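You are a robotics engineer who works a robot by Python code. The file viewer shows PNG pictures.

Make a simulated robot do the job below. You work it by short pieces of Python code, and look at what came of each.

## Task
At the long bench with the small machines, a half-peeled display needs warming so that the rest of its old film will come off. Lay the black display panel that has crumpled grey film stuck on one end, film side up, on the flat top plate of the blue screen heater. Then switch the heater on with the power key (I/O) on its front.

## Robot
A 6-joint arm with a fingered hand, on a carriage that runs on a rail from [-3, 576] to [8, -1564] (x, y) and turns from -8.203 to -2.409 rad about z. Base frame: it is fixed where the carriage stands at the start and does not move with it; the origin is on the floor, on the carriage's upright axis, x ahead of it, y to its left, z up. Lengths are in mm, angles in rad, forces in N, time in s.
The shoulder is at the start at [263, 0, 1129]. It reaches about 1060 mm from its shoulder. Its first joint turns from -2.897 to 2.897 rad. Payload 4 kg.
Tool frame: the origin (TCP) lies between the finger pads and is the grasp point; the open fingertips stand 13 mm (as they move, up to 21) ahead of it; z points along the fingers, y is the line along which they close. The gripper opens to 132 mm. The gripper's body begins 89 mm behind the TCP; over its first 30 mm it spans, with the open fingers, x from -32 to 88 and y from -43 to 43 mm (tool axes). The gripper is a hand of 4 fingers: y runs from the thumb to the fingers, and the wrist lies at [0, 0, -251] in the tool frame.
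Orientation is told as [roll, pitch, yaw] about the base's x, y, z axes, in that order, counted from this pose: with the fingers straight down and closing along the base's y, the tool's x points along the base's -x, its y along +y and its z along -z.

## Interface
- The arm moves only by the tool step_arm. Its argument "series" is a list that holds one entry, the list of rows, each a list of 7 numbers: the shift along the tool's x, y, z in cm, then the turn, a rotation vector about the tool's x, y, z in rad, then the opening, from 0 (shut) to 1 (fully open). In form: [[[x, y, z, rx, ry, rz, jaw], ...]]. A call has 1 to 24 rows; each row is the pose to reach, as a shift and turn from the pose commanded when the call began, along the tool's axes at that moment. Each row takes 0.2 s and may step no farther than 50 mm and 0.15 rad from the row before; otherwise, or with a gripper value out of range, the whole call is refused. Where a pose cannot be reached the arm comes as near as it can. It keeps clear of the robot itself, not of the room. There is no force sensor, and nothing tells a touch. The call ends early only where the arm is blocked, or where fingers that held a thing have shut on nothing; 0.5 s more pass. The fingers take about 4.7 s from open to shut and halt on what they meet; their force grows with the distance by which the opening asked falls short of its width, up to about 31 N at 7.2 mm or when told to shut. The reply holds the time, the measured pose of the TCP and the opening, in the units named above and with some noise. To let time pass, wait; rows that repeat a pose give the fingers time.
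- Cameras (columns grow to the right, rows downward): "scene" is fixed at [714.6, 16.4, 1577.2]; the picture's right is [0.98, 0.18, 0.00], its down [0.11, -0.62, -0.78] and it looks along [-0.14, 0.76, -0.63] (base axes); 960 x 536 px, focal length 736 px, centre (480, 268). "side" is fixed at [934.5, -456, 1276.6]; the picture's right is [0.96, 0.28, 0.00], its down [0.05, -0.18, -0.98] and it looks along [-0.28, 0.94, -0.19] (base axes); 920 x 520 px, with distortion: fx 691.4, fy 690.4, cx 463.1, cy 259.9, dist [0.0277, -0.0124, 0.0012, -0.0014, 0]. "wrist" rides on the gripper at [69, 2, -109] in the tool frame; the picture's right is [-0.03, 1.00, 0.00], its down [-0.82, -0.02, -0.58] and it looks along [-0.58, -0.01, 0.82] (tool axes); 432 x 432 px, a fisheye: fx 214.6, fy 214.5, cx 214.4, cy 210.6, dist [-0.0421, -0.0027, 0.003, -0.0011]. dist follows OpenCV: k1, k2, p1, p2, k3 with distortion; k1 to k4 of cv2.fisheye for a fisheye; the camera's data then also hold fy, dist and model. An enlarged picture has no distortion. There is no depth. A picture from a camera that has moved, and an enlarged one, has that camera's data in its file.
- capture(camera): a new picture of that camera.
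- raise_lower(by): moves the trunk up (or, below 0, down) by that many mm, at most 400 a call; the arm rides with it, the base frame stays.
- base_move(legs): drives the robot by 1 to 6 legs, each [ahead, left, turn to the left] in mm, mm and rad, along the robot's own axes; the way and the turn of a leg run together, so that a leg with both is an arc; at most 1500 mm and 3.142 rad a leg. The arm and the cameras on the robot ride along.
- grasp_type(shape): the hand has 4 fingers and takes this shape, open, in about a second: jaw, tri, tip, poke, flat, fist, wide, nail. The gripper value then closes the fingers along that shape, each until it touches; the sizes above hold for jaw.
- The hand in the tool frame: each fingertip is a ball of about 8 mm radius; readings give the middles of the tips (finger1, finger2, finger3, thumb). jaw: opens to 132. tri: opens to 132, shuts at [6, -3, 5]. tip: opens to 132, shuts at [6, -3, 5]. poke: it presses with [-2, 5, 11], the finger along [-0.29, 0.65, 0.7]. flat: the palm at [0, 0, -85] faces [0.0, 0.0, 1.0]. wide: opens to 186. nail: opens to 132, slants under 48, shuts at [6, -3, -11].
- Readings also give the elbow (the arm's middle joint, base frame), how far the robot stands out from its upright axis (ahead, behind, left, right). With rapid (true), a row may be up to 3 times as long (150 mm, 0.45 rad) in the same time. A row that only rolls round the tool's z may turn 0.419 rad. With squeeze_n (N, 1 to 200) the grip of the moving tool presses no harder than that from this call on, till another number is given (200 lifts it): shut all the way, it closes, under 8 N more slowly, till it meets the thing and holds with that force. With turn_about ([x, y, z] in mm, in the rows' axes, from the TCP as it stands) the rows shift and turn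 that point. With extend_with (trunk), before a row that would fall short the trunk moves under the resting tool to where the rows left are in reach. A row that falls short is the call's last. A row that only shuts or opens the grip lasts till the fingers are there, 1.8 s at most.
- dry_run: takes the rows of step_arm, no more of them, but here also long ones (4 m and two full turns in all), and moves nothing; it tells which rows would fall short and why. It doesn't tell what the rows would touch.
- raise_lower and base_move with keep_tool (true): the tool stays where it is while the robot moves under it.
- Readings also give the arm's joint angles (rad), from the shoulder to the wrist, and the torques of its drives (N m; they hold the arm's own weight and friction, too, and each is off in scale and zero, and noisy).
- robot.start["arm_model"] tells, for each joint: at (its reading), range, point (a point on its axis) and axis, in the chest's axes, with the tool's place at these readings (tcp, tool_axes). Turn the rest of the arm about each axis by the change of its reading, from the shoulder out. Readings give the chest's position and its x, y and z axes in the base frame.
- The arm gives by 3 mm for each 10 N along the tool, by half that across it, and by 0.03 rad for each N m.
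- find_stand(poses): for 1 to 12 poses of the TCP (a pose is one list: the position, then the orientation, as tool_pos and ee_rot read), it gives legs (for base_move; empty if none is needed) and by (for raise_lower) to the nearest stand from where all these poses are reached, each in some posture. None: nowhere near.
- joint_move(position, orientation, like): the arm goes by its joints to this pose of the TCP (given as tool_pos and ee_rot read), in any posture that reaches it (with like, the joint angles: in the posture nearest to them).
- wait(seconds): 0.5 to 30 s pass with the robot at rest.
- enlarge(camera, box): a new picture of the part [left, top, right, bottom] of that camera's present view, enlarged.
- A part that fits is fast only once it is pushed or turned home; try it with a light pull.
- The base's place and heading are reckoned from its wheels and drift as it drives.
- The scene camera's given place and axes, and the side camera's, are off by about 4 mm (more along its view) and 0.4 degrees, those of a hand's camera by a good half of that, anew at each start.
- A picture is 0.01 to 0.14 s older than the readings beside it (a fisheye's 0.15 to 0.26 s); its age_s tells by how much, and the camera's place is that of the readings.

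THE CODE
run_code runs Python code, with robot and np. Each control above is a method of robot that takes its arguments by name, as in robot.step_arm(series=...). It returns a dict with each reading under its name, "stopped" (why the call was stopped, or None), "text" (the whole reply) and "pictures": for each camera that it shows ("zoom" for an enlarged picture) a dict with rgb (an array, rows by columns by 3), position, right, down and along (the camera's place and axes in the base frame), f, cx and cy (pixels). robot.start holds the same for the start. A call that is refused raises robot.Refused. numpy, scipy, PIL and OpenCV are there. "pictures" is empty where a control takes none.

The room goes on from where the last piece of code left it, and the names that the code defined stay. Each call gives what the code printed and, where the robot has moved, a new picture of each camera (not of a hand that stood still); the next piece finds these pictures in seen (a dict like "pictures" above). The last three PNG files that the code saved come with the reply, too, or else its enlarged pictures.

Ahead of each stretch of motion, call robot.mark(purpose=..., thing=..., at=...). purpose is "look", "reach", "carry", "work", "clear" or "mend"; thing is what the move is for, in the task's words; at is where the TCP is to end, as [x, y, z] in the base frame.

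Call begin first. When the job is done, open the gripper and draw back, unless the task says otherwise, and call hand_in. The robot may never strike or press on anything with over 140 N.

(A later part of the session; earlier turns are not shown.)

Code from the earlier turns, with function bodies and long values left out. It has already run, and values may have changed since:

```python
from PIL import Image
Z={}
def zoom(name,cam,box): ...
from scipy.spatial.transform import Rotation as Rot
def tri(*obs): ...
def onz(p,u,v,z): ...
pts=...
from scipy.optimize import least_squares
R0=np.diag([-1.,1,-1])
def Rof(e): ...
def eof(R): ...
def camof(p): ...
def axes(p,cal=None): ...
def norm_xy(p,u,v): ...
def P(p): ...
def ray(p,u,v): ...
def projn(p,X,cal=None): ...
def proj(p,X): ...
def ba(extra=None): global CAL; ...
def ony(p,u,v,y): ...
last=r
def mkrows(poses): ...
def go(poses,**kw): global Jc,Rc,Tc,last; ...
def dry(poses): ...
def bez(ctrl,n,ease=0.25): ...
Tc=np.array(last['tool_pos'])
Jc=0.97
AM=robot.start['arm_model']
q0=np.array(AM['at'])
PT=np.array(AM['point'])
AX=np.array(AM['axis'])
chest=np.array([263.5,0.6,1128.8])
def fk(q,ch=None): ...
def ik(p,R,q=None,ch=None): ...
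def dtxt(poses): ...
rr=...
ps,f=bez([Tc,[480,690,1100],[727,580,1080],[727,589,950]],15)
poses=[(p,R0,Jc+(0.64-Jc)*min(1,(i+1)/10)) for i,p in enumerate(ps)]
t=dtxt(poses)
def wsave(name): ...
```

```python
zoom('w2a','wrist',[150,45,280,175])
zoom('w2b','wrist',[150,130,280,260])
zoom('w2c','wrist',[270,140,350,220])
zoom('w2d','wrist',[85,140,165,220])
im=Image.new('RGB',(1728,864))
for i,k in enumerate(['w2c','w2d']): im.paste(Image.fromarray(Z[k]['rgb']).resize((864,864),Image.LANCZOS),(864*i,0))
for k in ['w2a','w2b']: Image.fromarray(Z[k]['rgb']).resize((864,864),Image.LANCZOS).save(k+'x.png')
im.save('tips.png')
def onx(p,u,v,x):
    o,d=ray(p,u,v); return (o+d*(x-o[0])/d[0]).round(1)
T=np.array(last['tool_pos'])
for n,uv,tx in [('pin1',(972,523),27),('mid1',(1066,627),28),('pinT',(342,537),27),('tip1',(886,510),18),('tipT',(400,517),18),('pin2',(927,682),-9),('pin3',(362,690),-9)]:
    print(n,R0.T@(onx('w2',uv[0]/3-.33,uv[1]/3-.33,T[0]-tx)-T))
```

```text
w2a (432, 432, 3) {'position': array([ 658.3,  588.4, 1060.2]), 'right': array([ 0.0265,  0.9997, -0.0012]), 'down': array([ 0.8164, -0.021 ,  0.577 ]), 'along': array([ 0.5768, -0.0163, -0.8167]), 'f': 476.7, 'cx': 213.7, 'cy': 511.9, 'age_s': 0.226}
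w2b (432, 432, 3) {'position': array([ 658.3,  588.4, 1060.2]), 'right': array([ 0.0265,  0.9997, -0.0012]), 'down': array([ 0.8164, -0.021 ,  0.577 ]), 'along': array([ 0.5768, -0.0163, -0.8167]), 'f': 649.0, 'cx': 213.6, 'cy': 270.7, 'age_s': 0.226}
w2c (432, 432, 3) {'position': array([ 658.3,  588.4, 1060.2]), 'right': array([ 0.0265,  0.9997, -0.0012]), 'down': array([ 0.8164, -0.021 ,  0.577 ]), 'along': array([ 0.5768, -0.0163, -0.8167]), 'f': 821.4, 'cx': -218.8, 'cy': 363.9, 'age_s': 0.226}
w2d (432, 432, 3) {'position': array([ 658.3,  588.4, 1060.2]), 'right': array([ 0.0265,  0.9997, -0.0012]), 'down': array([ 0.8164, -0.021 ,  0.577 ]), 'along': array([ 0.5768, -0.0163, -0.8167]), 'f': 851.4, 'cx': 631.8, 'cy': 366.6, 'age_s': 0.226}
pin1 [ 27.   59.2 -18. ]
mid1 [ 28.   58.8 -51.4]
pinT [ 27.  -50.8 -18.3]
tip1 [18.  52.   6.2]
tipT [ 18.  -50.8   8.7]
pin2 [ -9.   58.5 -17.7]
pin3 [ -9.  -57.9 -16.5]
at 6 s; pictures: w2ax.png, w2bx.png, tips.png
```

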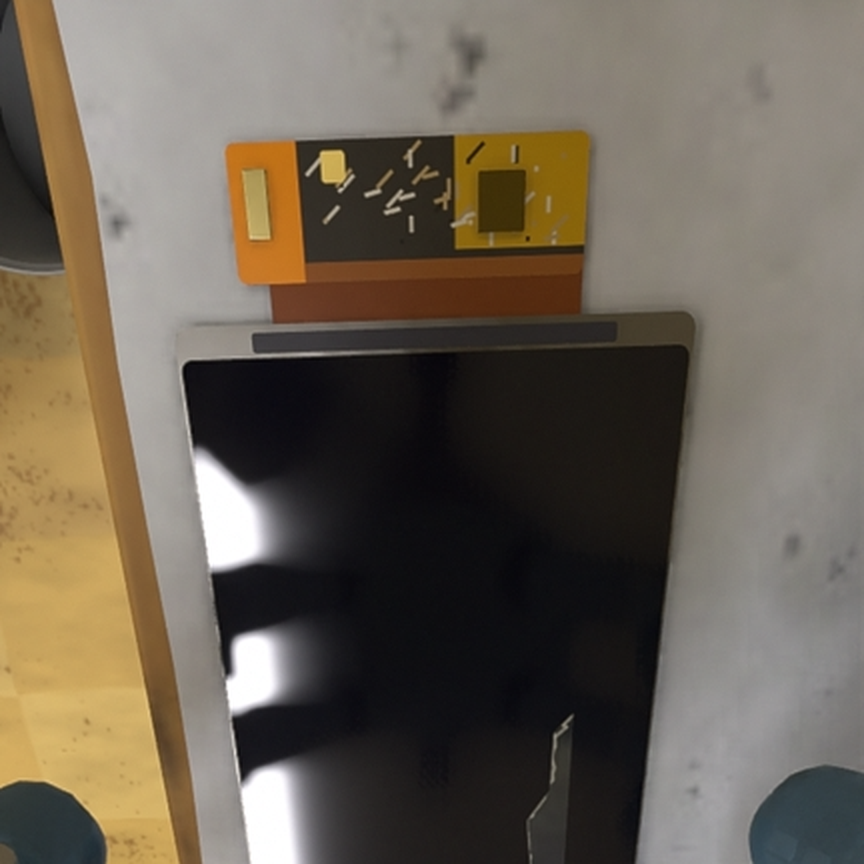

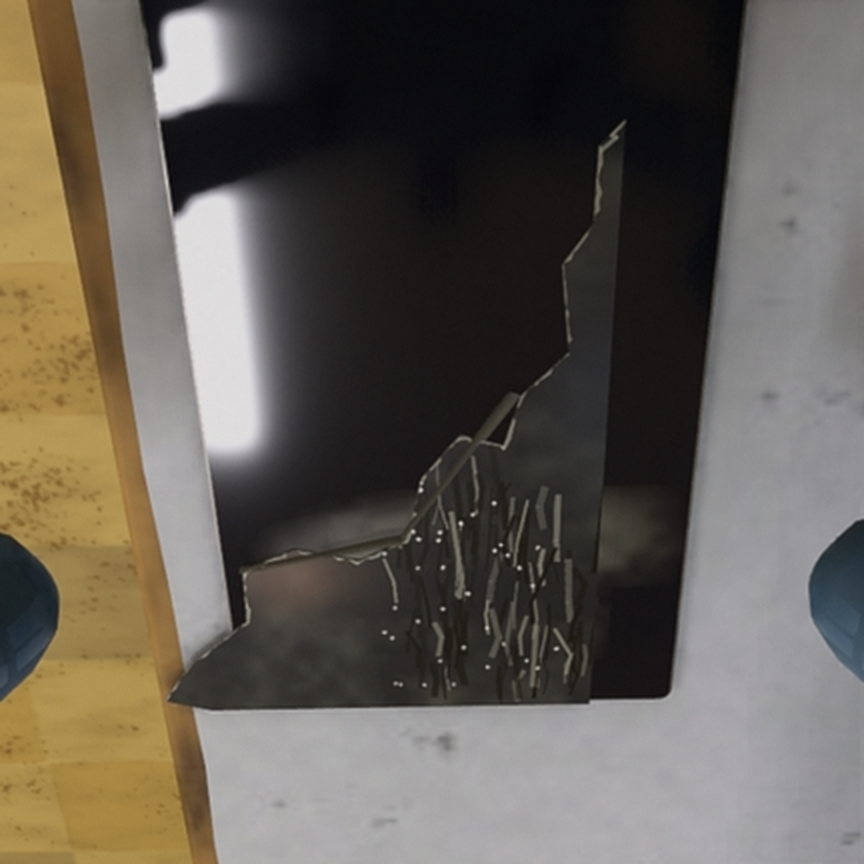

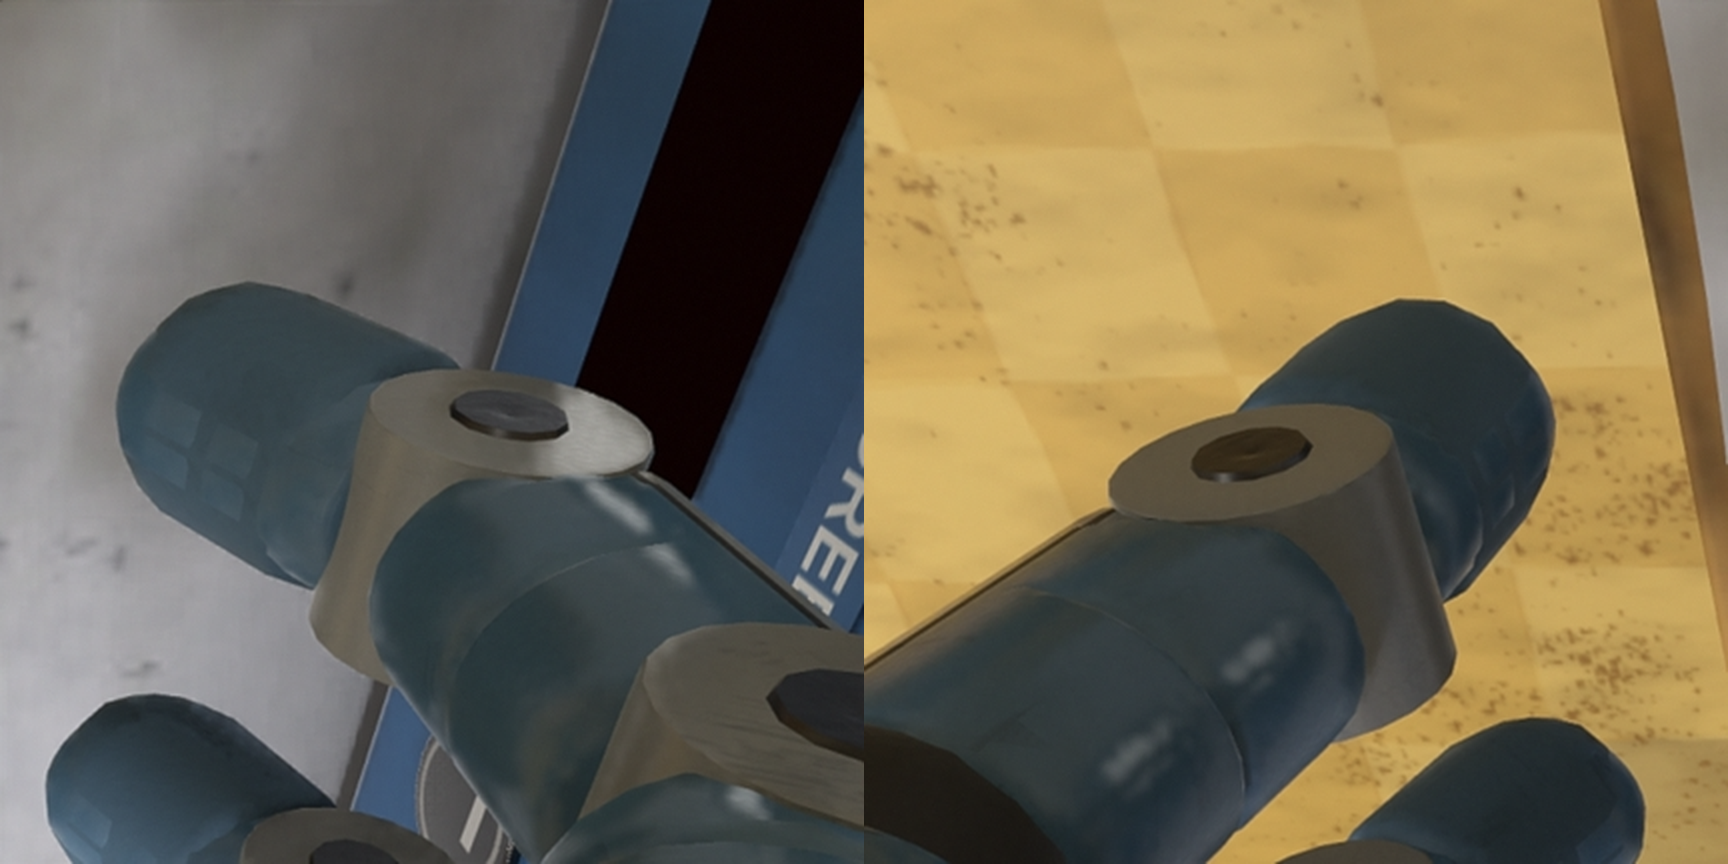

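```python
h=lambda k,u,v:(k,u/2,v/2)
pts['panel FL']=[('sc_panel',191,330),('sd_panel',132,290),h('w2a',176,326)]
pts['panel BL']=[('sc_panel',226,126),('sd_panel',199,205),h('w2a',696,311)]
pts['panel BR']=[('sc_panel',783,197),('sd_panel',745,252),h('w2b',671,698)]
pts['film tip']=[('sc_panel',774,449),('sd_panel',694,361),h('w2b',168,701)]
pts['film start']=[('sc_panel',419,186),('sd_panel',381,235),h('w2b',625,121),h('w2a',573,715)]
pts['chip']=[('sc_panel',167,193),('sd_panel',131,230),h('w2a',502,201)]
pts['conn']=[('sc_panel',148,285),('sd_panel',97,268),h('w2a',257,204)]
pts['spotA']=[('sc_panel',142,346),h('w2a',120,230)]
pts['spotB']=[('sc_panel',824,317),('sd_panel',769,309),h('w2b',446,742)]
pts['spotC']=[('sc_panel',94,146),('w2',742/3-.33,109/3-.33)]
w=lambda u,v:('w2',u/3-.33,v/3-.33)
pts['dispBL']=pts['dispBL'][:2]+[w(1022,330)]
pts['dispTL']=pts['dispTL'][:2]+[w(1064,348)]
pts['IO']=pts['IO'][:2]+[w(897,829)]
pts['shelf corner']=[('sc_shelf2',64,340),('sd_shelf',53,166)]
tips2=[T+R0@np.array(t) for t in last['fingertips']]
for X_ in tips2: print(X_,proj('sc_h2',X_).round(),proj('sd_h2',X_).round())
X=ba(lambda X:[(X['spotA'][2]-X['spotB'][2])/.3,(X['spotC'][2]-X['spotB'][2])/.3,(X['panel BR'][2]-X['spotB'][2]-2.5)/.5])
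for X_ in tips2: print(X_,proj('sc_h2',X_).round(),proj('sd_h2',X_).round(),proj('sd_h2',X_-[0,0,8]).round())
zb=X['spotB'][2]
for k,u,v in [('w2a',13,0),('w2a',65,272),('w2a',173,860),('w2b',28,0),('w2b',81,262),('w2b',166,700),('w2b',196,860)]: print('edge',onz(*h(k,u,v),zb))
print('front face bottom',ony('sd_panel',400,450,541),ony('sc_panel',400,468,541))
print('panel side',ony('sd_panel',400,315,553.7),ony('sd_panel',400,323,553.7))
for n,a,b in [('body top front R',(797,352),(820,263)),('plate bottom R',(793,318),(808,225)),('plate bottom L',(162,246),(86,175))]: print(n,tri(('sc_heat',)+a,('sd_heat',)+b))
```

```text
[709.8 636.4 946.3] [428. 173.] [424. 215.]
[745.9 635.9 946.1] [531. 187.] [535. 225.]
[745.6 536.4 946. ] [514. 410.] [474. 319.]
[709.8 536.  945.6] [401. 396.] [354. 310.]
cost 14.096920789343049 216
[[-0.9336  0.5339 -0.063  -0.0053 -0.0038  0.0024]
 [ 1.0004 -0.5314 -3.1748 -0.0022  0.0001  0.0013]
 [ 0.229  -0.1158 -2.5561  0.0013  0.0043 -0.0015]]
panel FL [653.4 554.4 900.3] [0.7 0.6 0.9]
panel BL [653.  625.5 900.4] [0.6 0.6 0.9]
panel BR [803.3 626.2 900.7] [0.9 0.7 1. ]
film tip [801.7 542.6 900.9] [0.9 0.6 1. ]
film start [707.2 612.2 901.2] [0.7 0.6 1. ]
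chip [641.  598.8 900.5] [0.6 0.6 1. ]
flexFL [634.7 563.9 899.2] [0.7 0.9 1. ]
plate FL [658.  688.3 984.5] [0.7 0.9 0.9]
plate BL [657.6 802.9 984.5] [0.8 1.1 0.9]
plate BR [867.3 803.4 984.6] [1.1 1.3 0.9]
plate FR [867.3 689.7 984.5] [1.1 1.1 0.9]
IO [842.6 678.8 928.4] [1.  1.1 1.1]
plus [797.4 679.6 928.5] [0.9 1.1 1.1]
minus [762.2 679.  931.1] [0.9 1.3 1.2]
dispTL [668.5 679.8 941.2] [0.7 0.9 1. ]
dispTR [726.3 680.1 941.2] [0.8 1.1 1. ]
dispBL [668.3 680.3 921.2] [0.7 1.  1.1]
dispBR [726.6 680.3 921. ] [0.8 1.3 1.2]
hotTL [825.1 680.9 961.1] [1.  1.3 1.1]
hotTR [860.4 680.5 961.4] [1.  1.3 1.2]
hotBL [825.4 680.6 952.4] [1.  1.3 1.2]
hotBR [860.7 680.6 952.4] [1.1 1.3 1.2]
bench corner [569.4 541.9 898.1] [1.2 1.3 1.6]
shelf corner [ 596.9  791.6 1220.4] [0.7 1.8 0.8]
pinT [ 291.2  614.7 1146.4] [1.  1.4 0.8]
pin3 [ 327.9  615.8 1145.9] [0.9 1.4 0.8]
pin1 [ 291.   756.3 1146.3] [1.1 1.9 0.9]
pin2 [ 328.   756.5 1146.4] [1.  1.8 0.8]
conn [640.6 567.2 900.3] [0.6 0.6 0.9]
spotA [642.5 548.5 898.6] [0.7 0.6 1. ]
spotB [814.3 588.7 898.7] [0.9 0.7 1. ]
spotC [618.6 613.3 898.7] [0.6 0.7 1. ]
[709.8 636.4 946.3] [423. 172.] [419. 212.] [419. 236.]
[745.9 635.9 946.1] [526. 187.] [529. 222.] [529. 246.]
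[745.6 536.4 946. ] [509. 409.] [468. 316.] [467. 342.]
[709.8 536.  945.6] [397. 395.] [349. 307.] [349. 333.]
edge [621.3 540.2 898.7]
edge [646.8 540.3 898.7]
edge [733.3 539.6 898.7]
edge [692.  540.6 898.7]
edge [725.1 541.  898.7]
edge [803.6 541.5 898.7]
edge [843.5 541.6 898.7]
front face bottom [728.  541.  869.4] [710.6 541.  873.8]
panel side [724.9 553.7 900.7] [724.9 553.7 898.5]
body top front R (array([871. , 683.9, 966.1]), [0.3, 0.3])
plate bottom R (array([867.5, 689.3, 975.7]), [0.4, 0.4])
plate bottom L (array([657.8, 688.8, 975.4]), [0.0, 0.0])
at 6 s; pictures: none, as the robot has not moved
```

```python
Tc=np.array(last['tool_pos'])
RH=Rof([np.pi/2,0,0])
chk=[(np.array([728,545,930]),R0,Jc)]+[(np.array([728,520,910]),Rof([a,0,0]),Jc) for a in (.4,.8,1.2,1.571)]+[(np.array([728,520,901]),RH,Jc),(np.array([740,560,1010]),RH,Jc),(np.array([764,670,986]),RH,Jc),(np.array([764,700,1005]),Rof([.9,0,0]),Jc),(np.array([842,670,935]),Rof([.8,0,0]),Jc)]
print(dtxt(chk))
q=np.array(last['joint angles'])
for p,R,j in chk:
    q,e=ik(p,R,q);print(p,q.round(2),round(e,4),fk(q)[2][3].round())
robot.mark(purpose='reach',thing='black display panel with crumpled grey film',at=[728,587,912.7])
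go([(np.array([728,587,z]),R0,Jc) for z in (943,930,920,915,912.7)])
zoom('sc_h3','scene',[490,350,670,470])
zoom('sd_h3','side',[450,320,600,400])
wsave('w3')
```

```text
every row is in reach
[728 545 930] [-0.86  0.96 -0.    1.14  0.    1.04 -0.71] 0.0 [ 505.  283. 1337.]
[728 520 910] [-0.74  0.83 -0.    1.55  0.58  0.56 -1.3 ] 0.0 [ 515.  229. 1386.]
[728 520 910] [-0.63  0.84  0.    1.75  1.55  0.62 -2.31] 0.0 [ 540.  202. 1383.]
[728 520 910] [-0.55  0.97  0.    1.81  1.96  1.03 -2.77] 0.0 [ 580.  195. 1337.]
[728 520 910] [-0.52  1.15  0.    1.74  2.08  1.45 -2.92] 0.0 [ 613.  202. 1264.]
[728 520 901] [-0.52  1.17 -0.    1.72  2.08  1.45 -2.93] 0.0 [ 616.  204. 1256.]
[ 740  560 1010] [-0.57  0.97  0.    1.73  2.1   1.34 -2.77] 0.0 [ 577.  203. 1334.]
[764 670 986] [-0.7   1.14  0.    1.38  2.17  1.19 -2.64] 0.0 [ 572.  258. 1270.]
[ 764  700 1005] [-0.79  0.97  0.    1.18  1.2   0.63 -1.68] 0.0 [ 527.  265. 1334.]
[842 670 935] [-0.7   1.18  0.    0.88  0.95  0.74 -1.49] 0.0 [ 575.  264. 1253.]
time: 7.0
tool_pos: [727.6, 589.0, 913.8]
ee_rot: [0.001, 0.001, -0.001]
grip_width: 82.6
shape: nail
fingertips: [[17.9, 50.1, 4.9], [-18.2, 49.6, 5.1], [-17.9, -49.9, 5.2], [17.9, -50.3, 5.6]]
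joint angles: [-0.902, 1.082, 0.0, 0.939, 0.002, 1.119, -0.668]
joint torques: [0.91, -24.5, 0.03, -12.35, 0.14, 0.19, -0.04]
elbow: [506.4, 310.9, 1293.4]
joints allow a turn about the tool's z of: [3.665, -2.269]
trunk travel left (down, up): [-444.0, 184.0]
robot x, y, heading: [2.3, 0.7, -0.003]
stands out: [787.0, 300.0, 806.0, 1795.0]
chest position: [263.6, 1.3, 1129.1]
chest axes: [[1.0, -0.0001, 0.0001], [0.0001, 1.0, 0.0001], [-0.0001, -0.0001, 1.0]]
stopped None cmd [728.  587.  912.7] [0. 0. 0.]
sc_h3 (536, 960, 3) {'position': array([ 714.6,   16.4, 1577.2]), 'right': array([0.984 , 0.1783, 0.    ]), 'down': array([ 0.1125, -0.6207, -0.7759]), 'along': array([-0.1384,  0.7635, -0.6308]), 'f': 3288.9, 'cx': 33.3, 'cy': -366.3, 'age_s': 0.027}
sd_h3 (518, 920, 3) {'position': array([ 934.5, -456. , 1276.6]), 'right': array([0.9597, 0.281 , 0.    ]), 'down': array([ 0.0535, -0.1827, -0.9817]), 'along': array([-0.2759,  0.9421, -0.1904]), 'f': 4242.9, 'cx': 80.2, 'cy': -355.5, 'age_s': 0.043}
at 7 s; pictures: scene, wrist, side, sc_h3.png, sd_h3.png, w3.png
```

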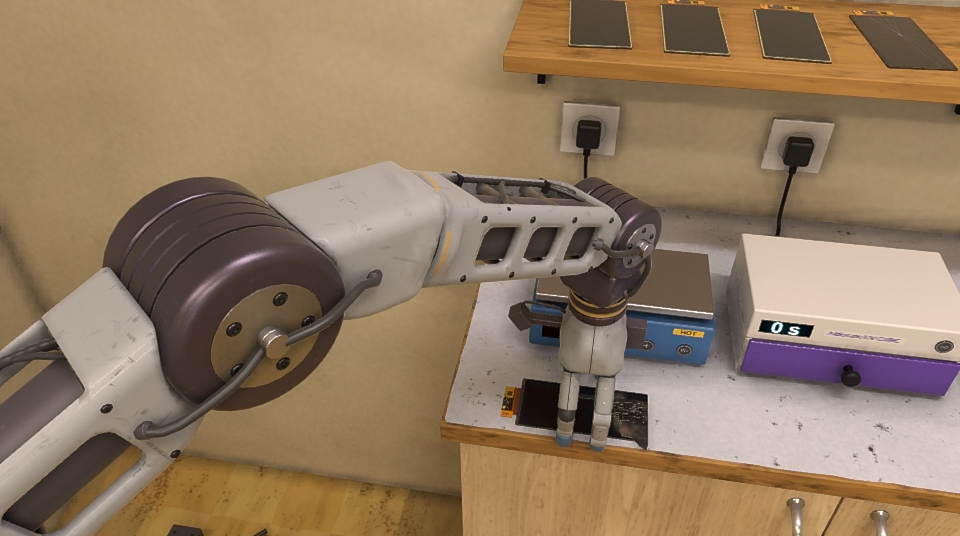

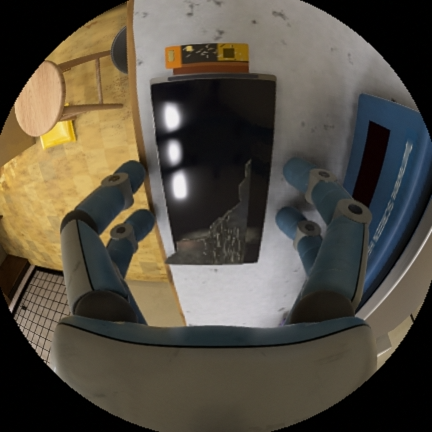

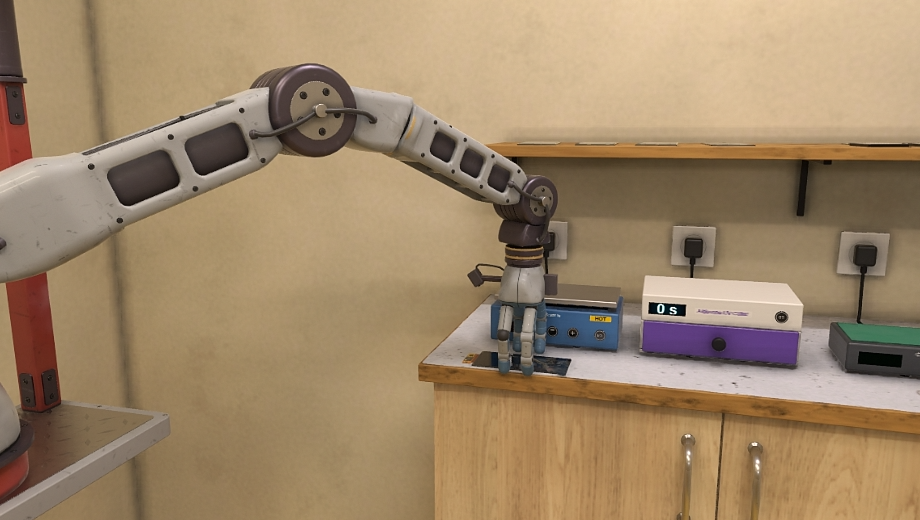

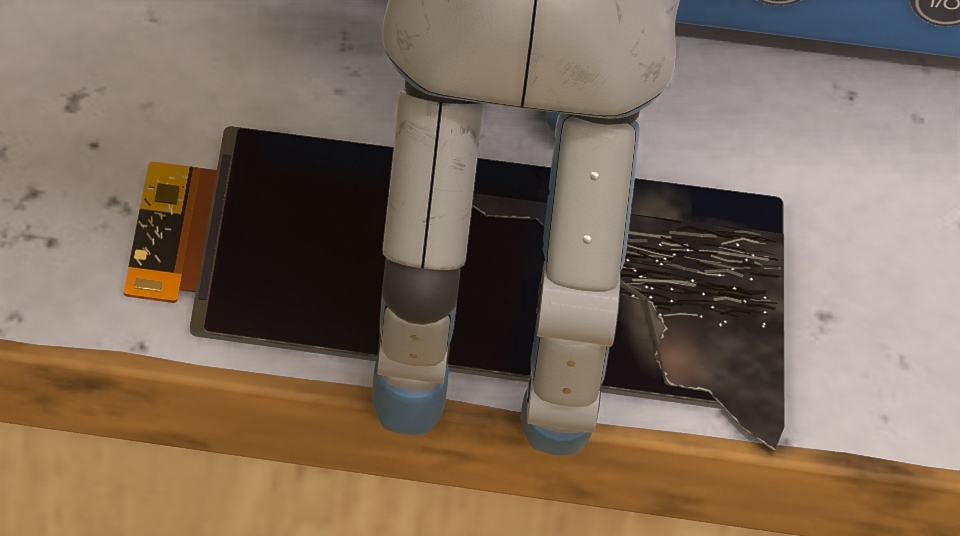

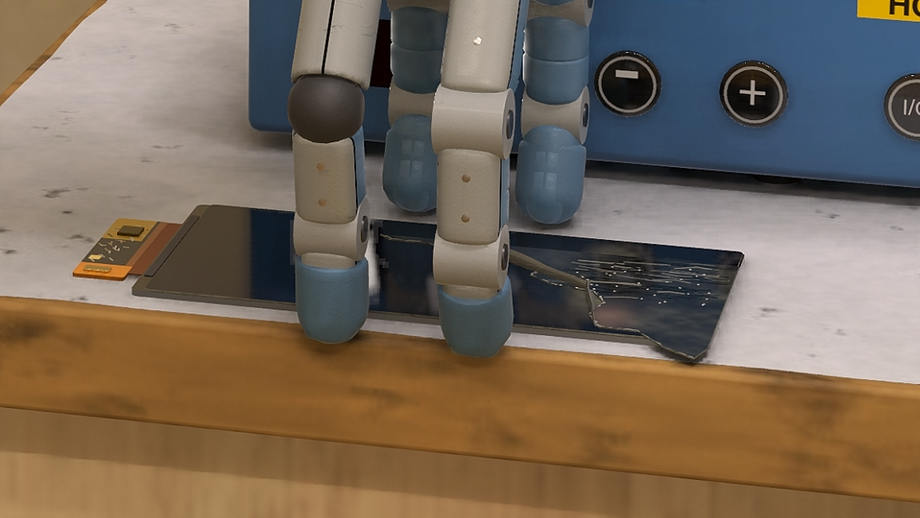

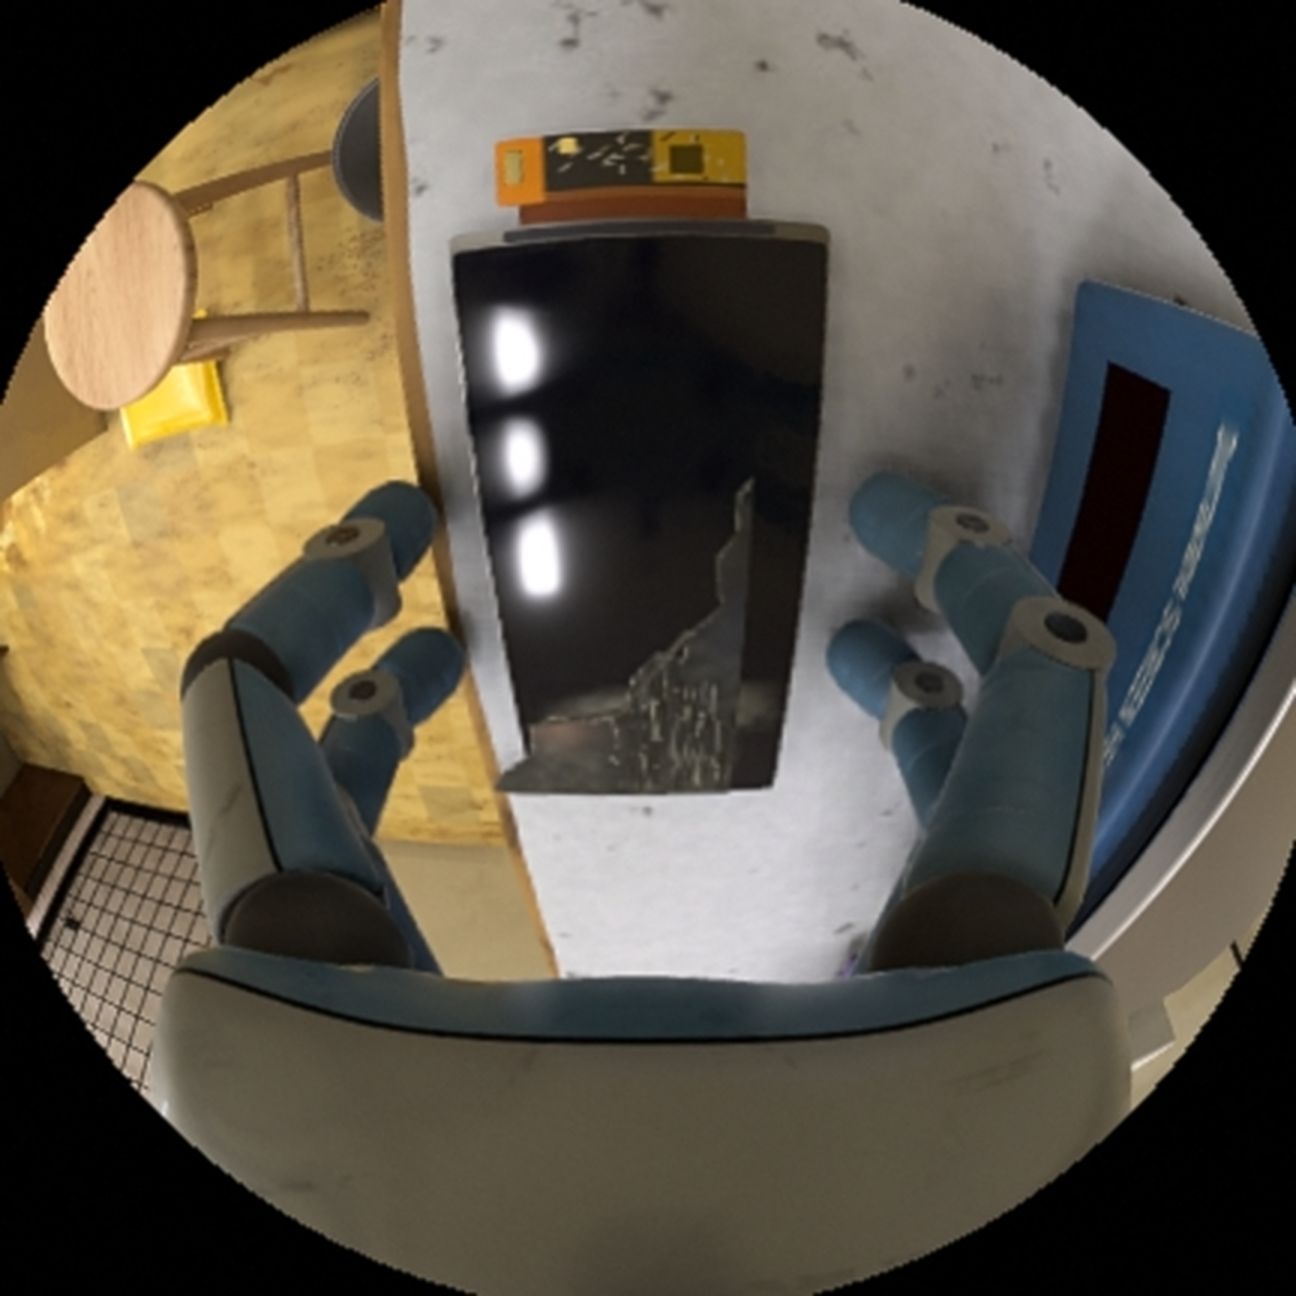

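```python
T=np.array(last['tool_pos'])
for t,uv in zip(last['fingertips'],[(416,212),(550,224),(476,357),(331,344)]):
    X_=T+R0@np.array(t);print(X_,proj('sd_h3',X_).round(),proj('sc_h3',X_).round(),ony('sd_h3',*uv,X_[1]))
w3=lambda u,v:('w3',u/3-.33,v/3-.33)
print(Z['w3']['position'],Z['w2']['position'])
for k,uv in [('chip',(686,158)),('conn',(514,167)),('spotB',(647,811)),('spotC',(763,66)),('film tip',(497,788)),('panel BR',(775,787)),('panel BL',(831,227)),('panel FL',(449,237)),('film start',(754,479))]:
    print(k,X[k].round(1),onz(*w3(*uv),X[k][2]))
```

```text
[709.7 639.1 908.9] [411. 178.] [439.  95.] [711.1 639.1 899.1]
[745.8 638.6 908.7] [541. 191.] [572. 114.] [748.5 638.6 899.4]
[745.5 539.1 908.6] [469. 313.] [549. 409.] [747.5 539.1 897. ]
[709.7 538.7 908.2] [329. 301.] [404. 391.] [710.3 538.7 896.8]
[ 658.7  591.2 1022.8] [ 658.3  588.4 1060.2]
chip [641.  598.8 900.5] [639.3 600.2 900.5]
conn [640.6 567.2 900.3] [639.3 568.6 900.3]
spotB [814.3 588.7 898.7] [813.3 589.9 898.7]
spotC [618.6 613.3 898.7] [617.  615.3 898.7]
film tip [801.7 542.6 900.9] [799.9 545.4 900.9]
panel BR [803.3 626.2 900.7] [801.6 628.2 900.7]
panel BL [653.  625.5 900.4] [651.8 627.7 900.4]
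panel FL [653.4 554.4 900.3] [652.2 555.4 900.3]
film start [707.2 612.2 901.2] [705.8 614.  901.2]
at 7 s; pictures: none, as the robot has not moved
```

```python
robot.mark(purpose='work',thing='black display panel with crumpled grey film',at=[728,544,912])
go([(np.array([728,y,911.9]),R0,Jc) for y in (583,578,571,563,555,548,544.5,543)])
zoom('sc_h4','scene',[490,370,670,490])
zoom('sd_h4','side',[450,325,600,405])
wsave('w4')
```

```text
time: 9.1
tool_pos: [728.0, 547.1, 914.3]
ee_rot: [0.009, 0.0, -0.002]
grip_width: 84.8
shape: nail
fingertips: [[17.8, 50.5, 4.8], [-18.4, 48.7, 6.0], [-17.9, -49.9, 5.2], [17.9, -50.3, 5.6]]
joint angles: [-0.864, 0.984, 0.0, 1.143, 0.007, 1.007, -0.709]
joint torques: [1.3, -22.05, 0.3, -11.46, -0.17, 0.46, -0.08]
elbow: [504.8, 285.0, 1330.7]
joints allow a turn about the tool's z of: [3.665, -2.269]
trunk travel left (down, up): [-444.0, 184.0]
robot x, y, heading: [2.3, 0.7, -0.003]
stands out: [789.0, 300.0, 806.0, 1795.0]
chest position: [263.6, 1.3, 1129.1]
chest axes: [[1.0, 0.0, 0.0001], [0.0, 1.0, 0.0], [-0.0001, 0.0, 1.0]]
stopped None cmd [728.  543.  911.9] [0. 0. 0.]
sc_h4 (536, 960, 3) {'position': array([ 714.6,   16.4, 1577.2]), 'right': array([0.984 , 0.1783, 0.    ]), 'down': array([ 0.1125, -0.6207, -0.7759]), 'along': array([-0.1384,  0.7635, -0.6308]), 'f': 3288.9, 'cx': 33.3, 'cy': -455.6, 'age_s': 0.029}
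sd_h4 (518, 920, 3) {'position': array([ 934.5, -456. , 1276.6]), 'right': array([0.9597, 0.281 , 0.    ]), 'down': array([ 0.0535, -0.1827, -0.9817]), 'along': array([-0.2759,  0.9421, -0.1904]), 'f': 4242.9, 'cx': 80.2, 'cy': -386.0, 'age_s': 0.046}
at 9 s; pictures: scene, wrist, side, sc_h4.png, sd_h4.png, w4.png
```

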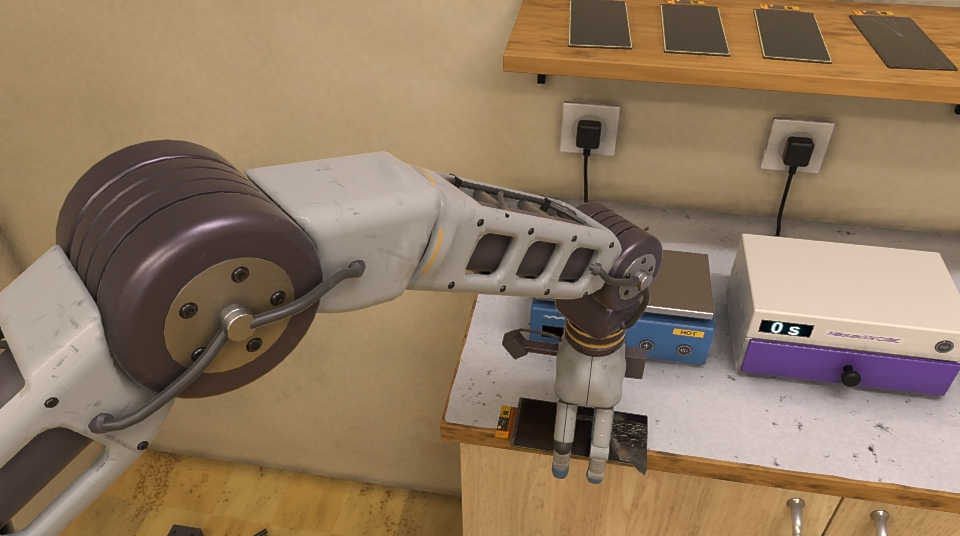

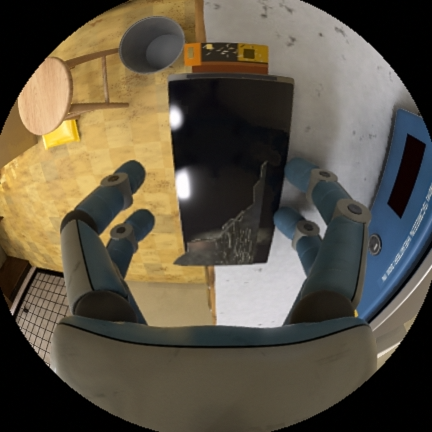

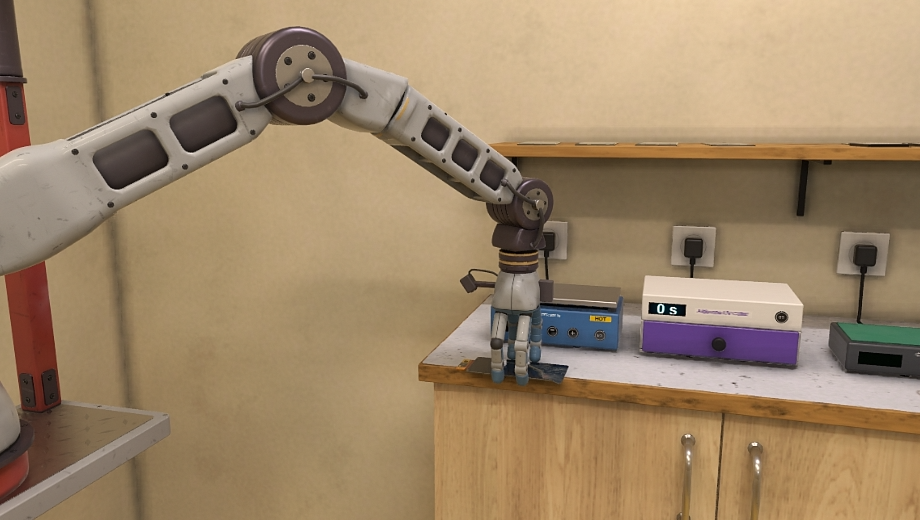

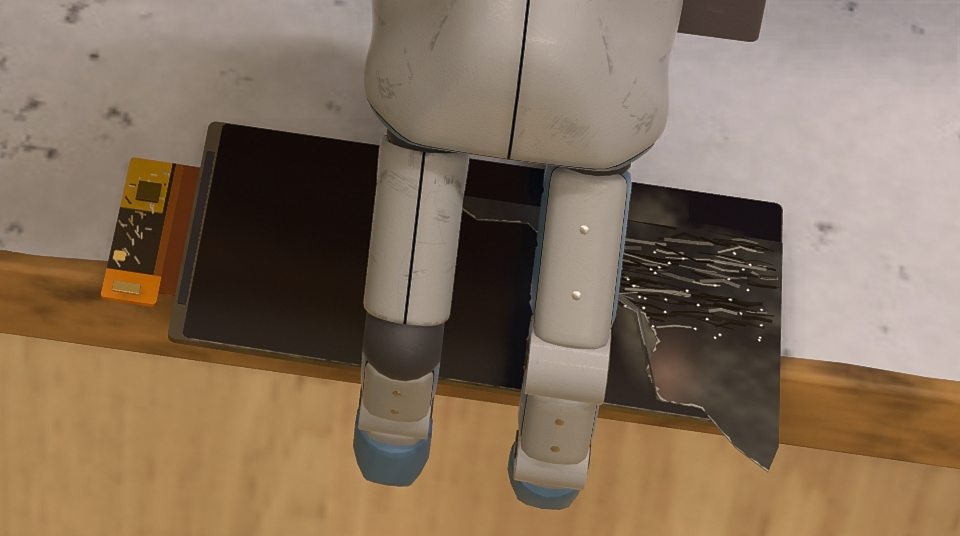

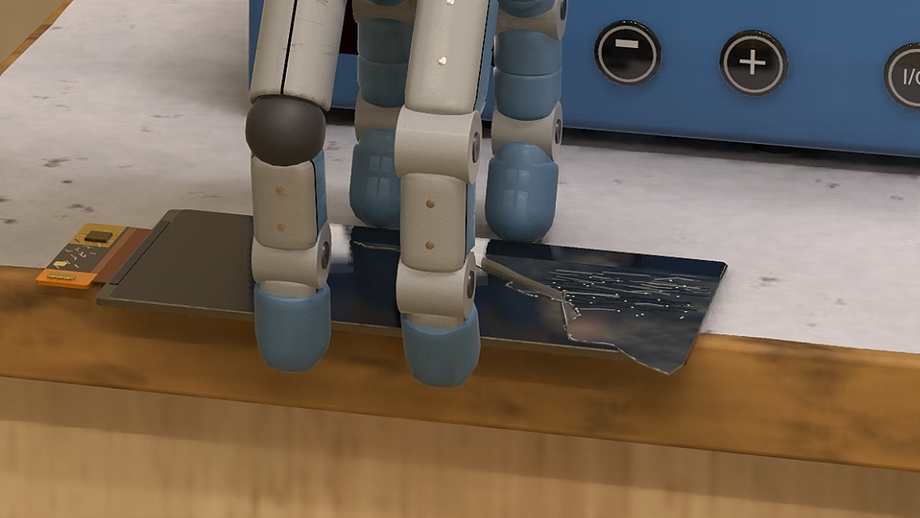

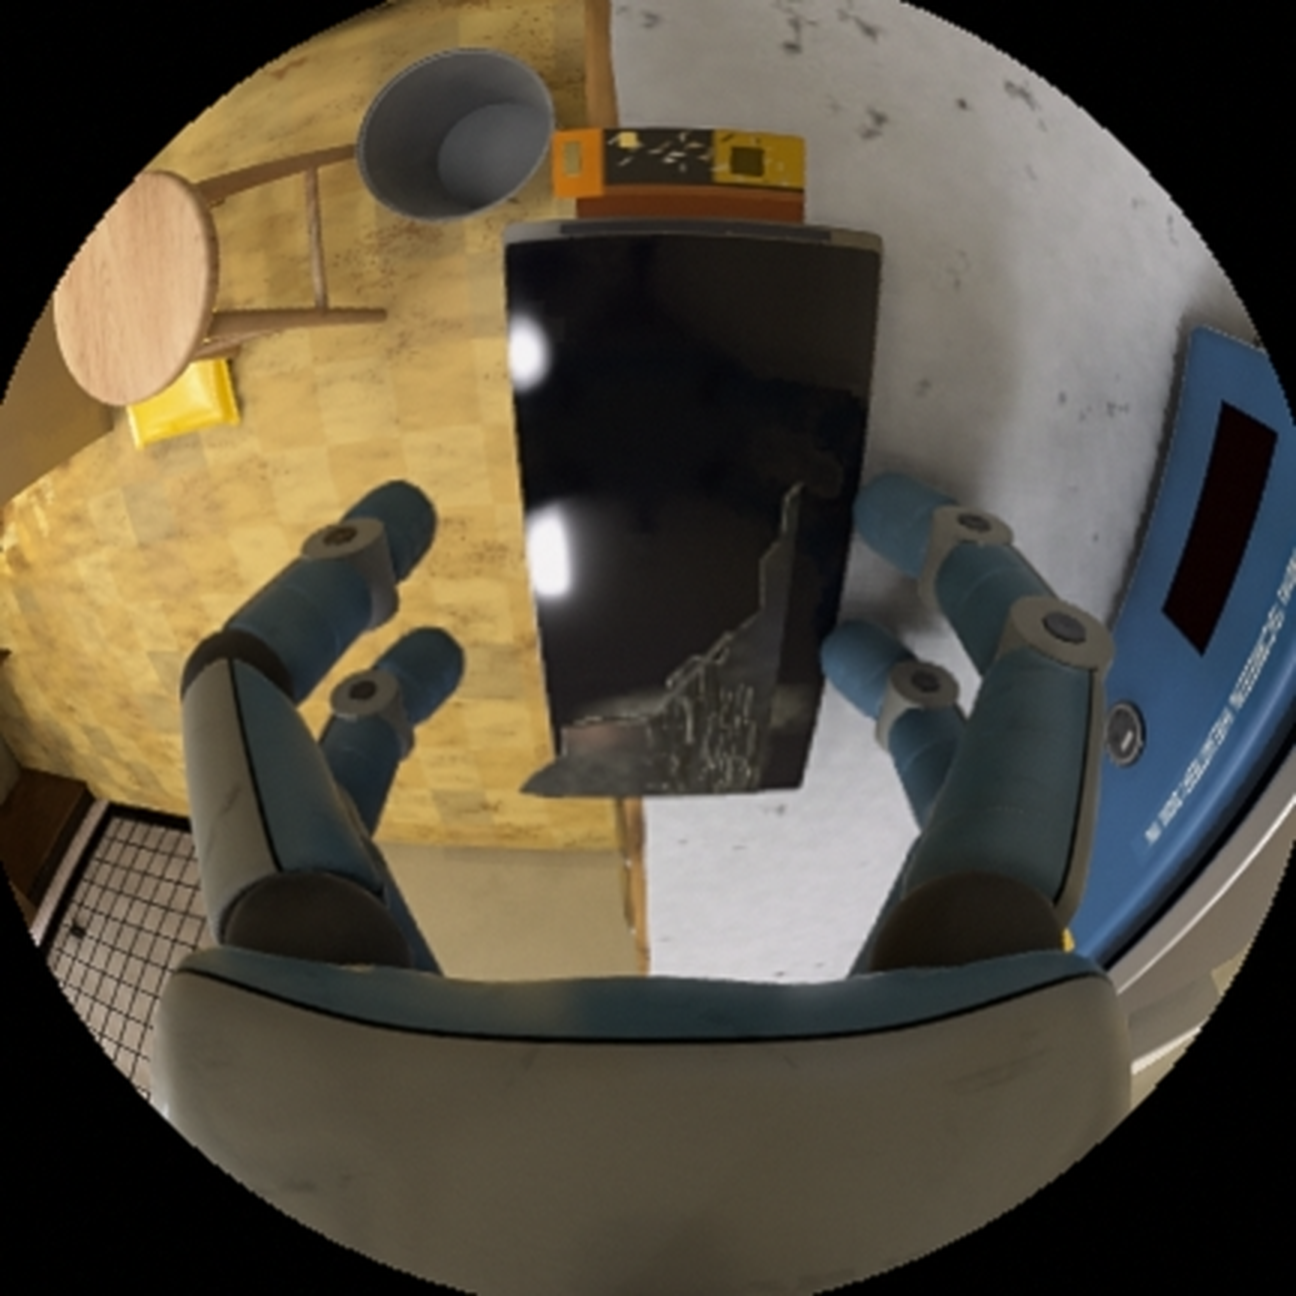

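```python
for n,a,b in [('FL',(168,337),(97,299)),('BL',(210,121),(166,209)),('BR',(782,204),(728,262)),('tip',(768,470),(669,373))]:
    print(n,onz('sc_h4',*a,900.5),tri(('sc_h4',)+a,('sd_h4',)+b))
w4=lambda u,v:('w4',u/3-.33,v/3-.33)
for n,uv,z in [('FL',(503,227),901),('edge',(585,110),899),('edge',(617,805),899),('front',(557,758),901),('BL',(883,235),901)]: print(n,onz(*w4(*uv),z))
```

```text
FL [652.4 523.4 900.5] (array([652.6, 523.9, 899.9]), [0.3, 0.3])
BL [653.  594.8 900.5] (array([652.5, 594.5, 900.5]), [0.6, 0.6])
BR [803.3 593.2 900.5] (array([803.2, 592.8, 901. ]), [0.0, 0.0])
tip [800.5 510.3 900.5] (array([800.4, 509.6, 901.4]), [0.0, 0.0])
FL [651.1 524.3 901. ]
edge [627.3 540.2 899. ]
edge [810.2 538.8 899. ]
front [786.7 523.1 901. ]
BL [651.6 596.8 901. ]
at 9 s; pictures: none, as the robot has not moved
```

```python
go([(np.array([728,y,z]),R0,Jc) for y,z in ((540,912.2),(538,912.4),(539,916),(539.5,924),(538,932))])
robot.mark(purpose='reach',thing='black display panel with crumpled grey film',at=[728,523,901])
last=robot.grasp_type(shape='jaw');print(last['text']);Jc=1.0
zoom('sc_h5','scene',[490,370,670,490])
zoom('sd_h5','side',[450,325,600,405])
wsave('w5')
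```

```text
time: 10.6
tool_pos: [728.7, 541.0, 931.6]
ee_rot: [0.0, 0.002, -0.002]
grip_width: 84.5
shape: nail
fingertips: [[17.8, 49.0, 4.6], [-18.5, 50.7, 4.5], [-17.9, -49.9, 5.2], [17.9, -50.3, 5.6]]
joint angles: [-0.86, 0.951, 0.0, 1.159, 0.0, 1.031, -0.71]
joint torques: [0.47, -23.54, 0.36, -13.3, 0.1, 0.42, 0.0]
elbow: [504.3, 281.2, 1342.4]
joints allow a turn about the tool's z of: [3.665, -2.269]
trunk travel left (down, up): [-444.0, 184.0]
robot x, y, heading: [2.3, 0.7, -0.003]
stands out: [788.0, 300.0, 806.0, 1795.0]
chest position: [263.7, 1.4, 1129.1]
chest axes: [[1.0, 0.0, 0.0], [0.0, 1.0, 0.0], [0.0, 0.0, 1.0]]
stopped None cmd [728. 538. 932.] [0. 0. 0.]
time: 11.5
tool_pos: [728.7, 541.0, 931.4]
ee_rot: [0.0, 0.002, -0.002]
grip_width: 127.9
shape: jaw
fingertips: [[18.1, 74.7, 5.1], [-18.2, 73.9, 4.4], [-17.5, -74.5, 4.4], [17.1, -72.8, 6.0]]
joint angles: [-0.86, 0.951, 0.0, 1.159, 0.0, 1.031, -0.71]
joint torques: [0.35, -23.45, 0.16, -12.79, 0.24, 0.09, 0.1]
elbow: [504.3, 281.2, 1342.4]
trunk travel left (down, up): [-444.0, 184.0]
robot x, y, heading: [2.3, 0.7, -0.003]
stands out: [788.0, 300.0, 806.0, 1795.0]
chest position: [263.7, 1.4, 1129.1]
chest axes: [[1.0, 0.0, 0.0], [0.0, 1.0, 0.0], [0.0, 0.0, 1.0]]
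sc_h5 (536, 960, 3) {'position': array([ 714.6,   16.4, 1577.2]), 'right': array([0.984 , 0.1783, 0.    ]), 'down': array([ 0.1125, -0.6207, -0.7759]), 'along': array([-0.1384,  0.7635, -0.6308]), 'f': 3288.9, 'cx': 33.3, 'cy': -455.6, 'age_s': 0.032}
sd_h5 (518, 920, 3) {'position': array([ 934.5, -456. , 1276.6]), 'right': array([0.9597, 0.281 , 0.    ]), 'down': array([ 0.0535, -0.1827, -0.9817]), 'along': array([-0.2759,  0.9421, -0.1904]), 'f': 4242.9, 'cx': 80.2, 'cy': -386.0, 'age_s': 0.015}
at 12 s; pictures: scene, wrist, side, sc_h5.png, sd_h5.png, w5.png
```

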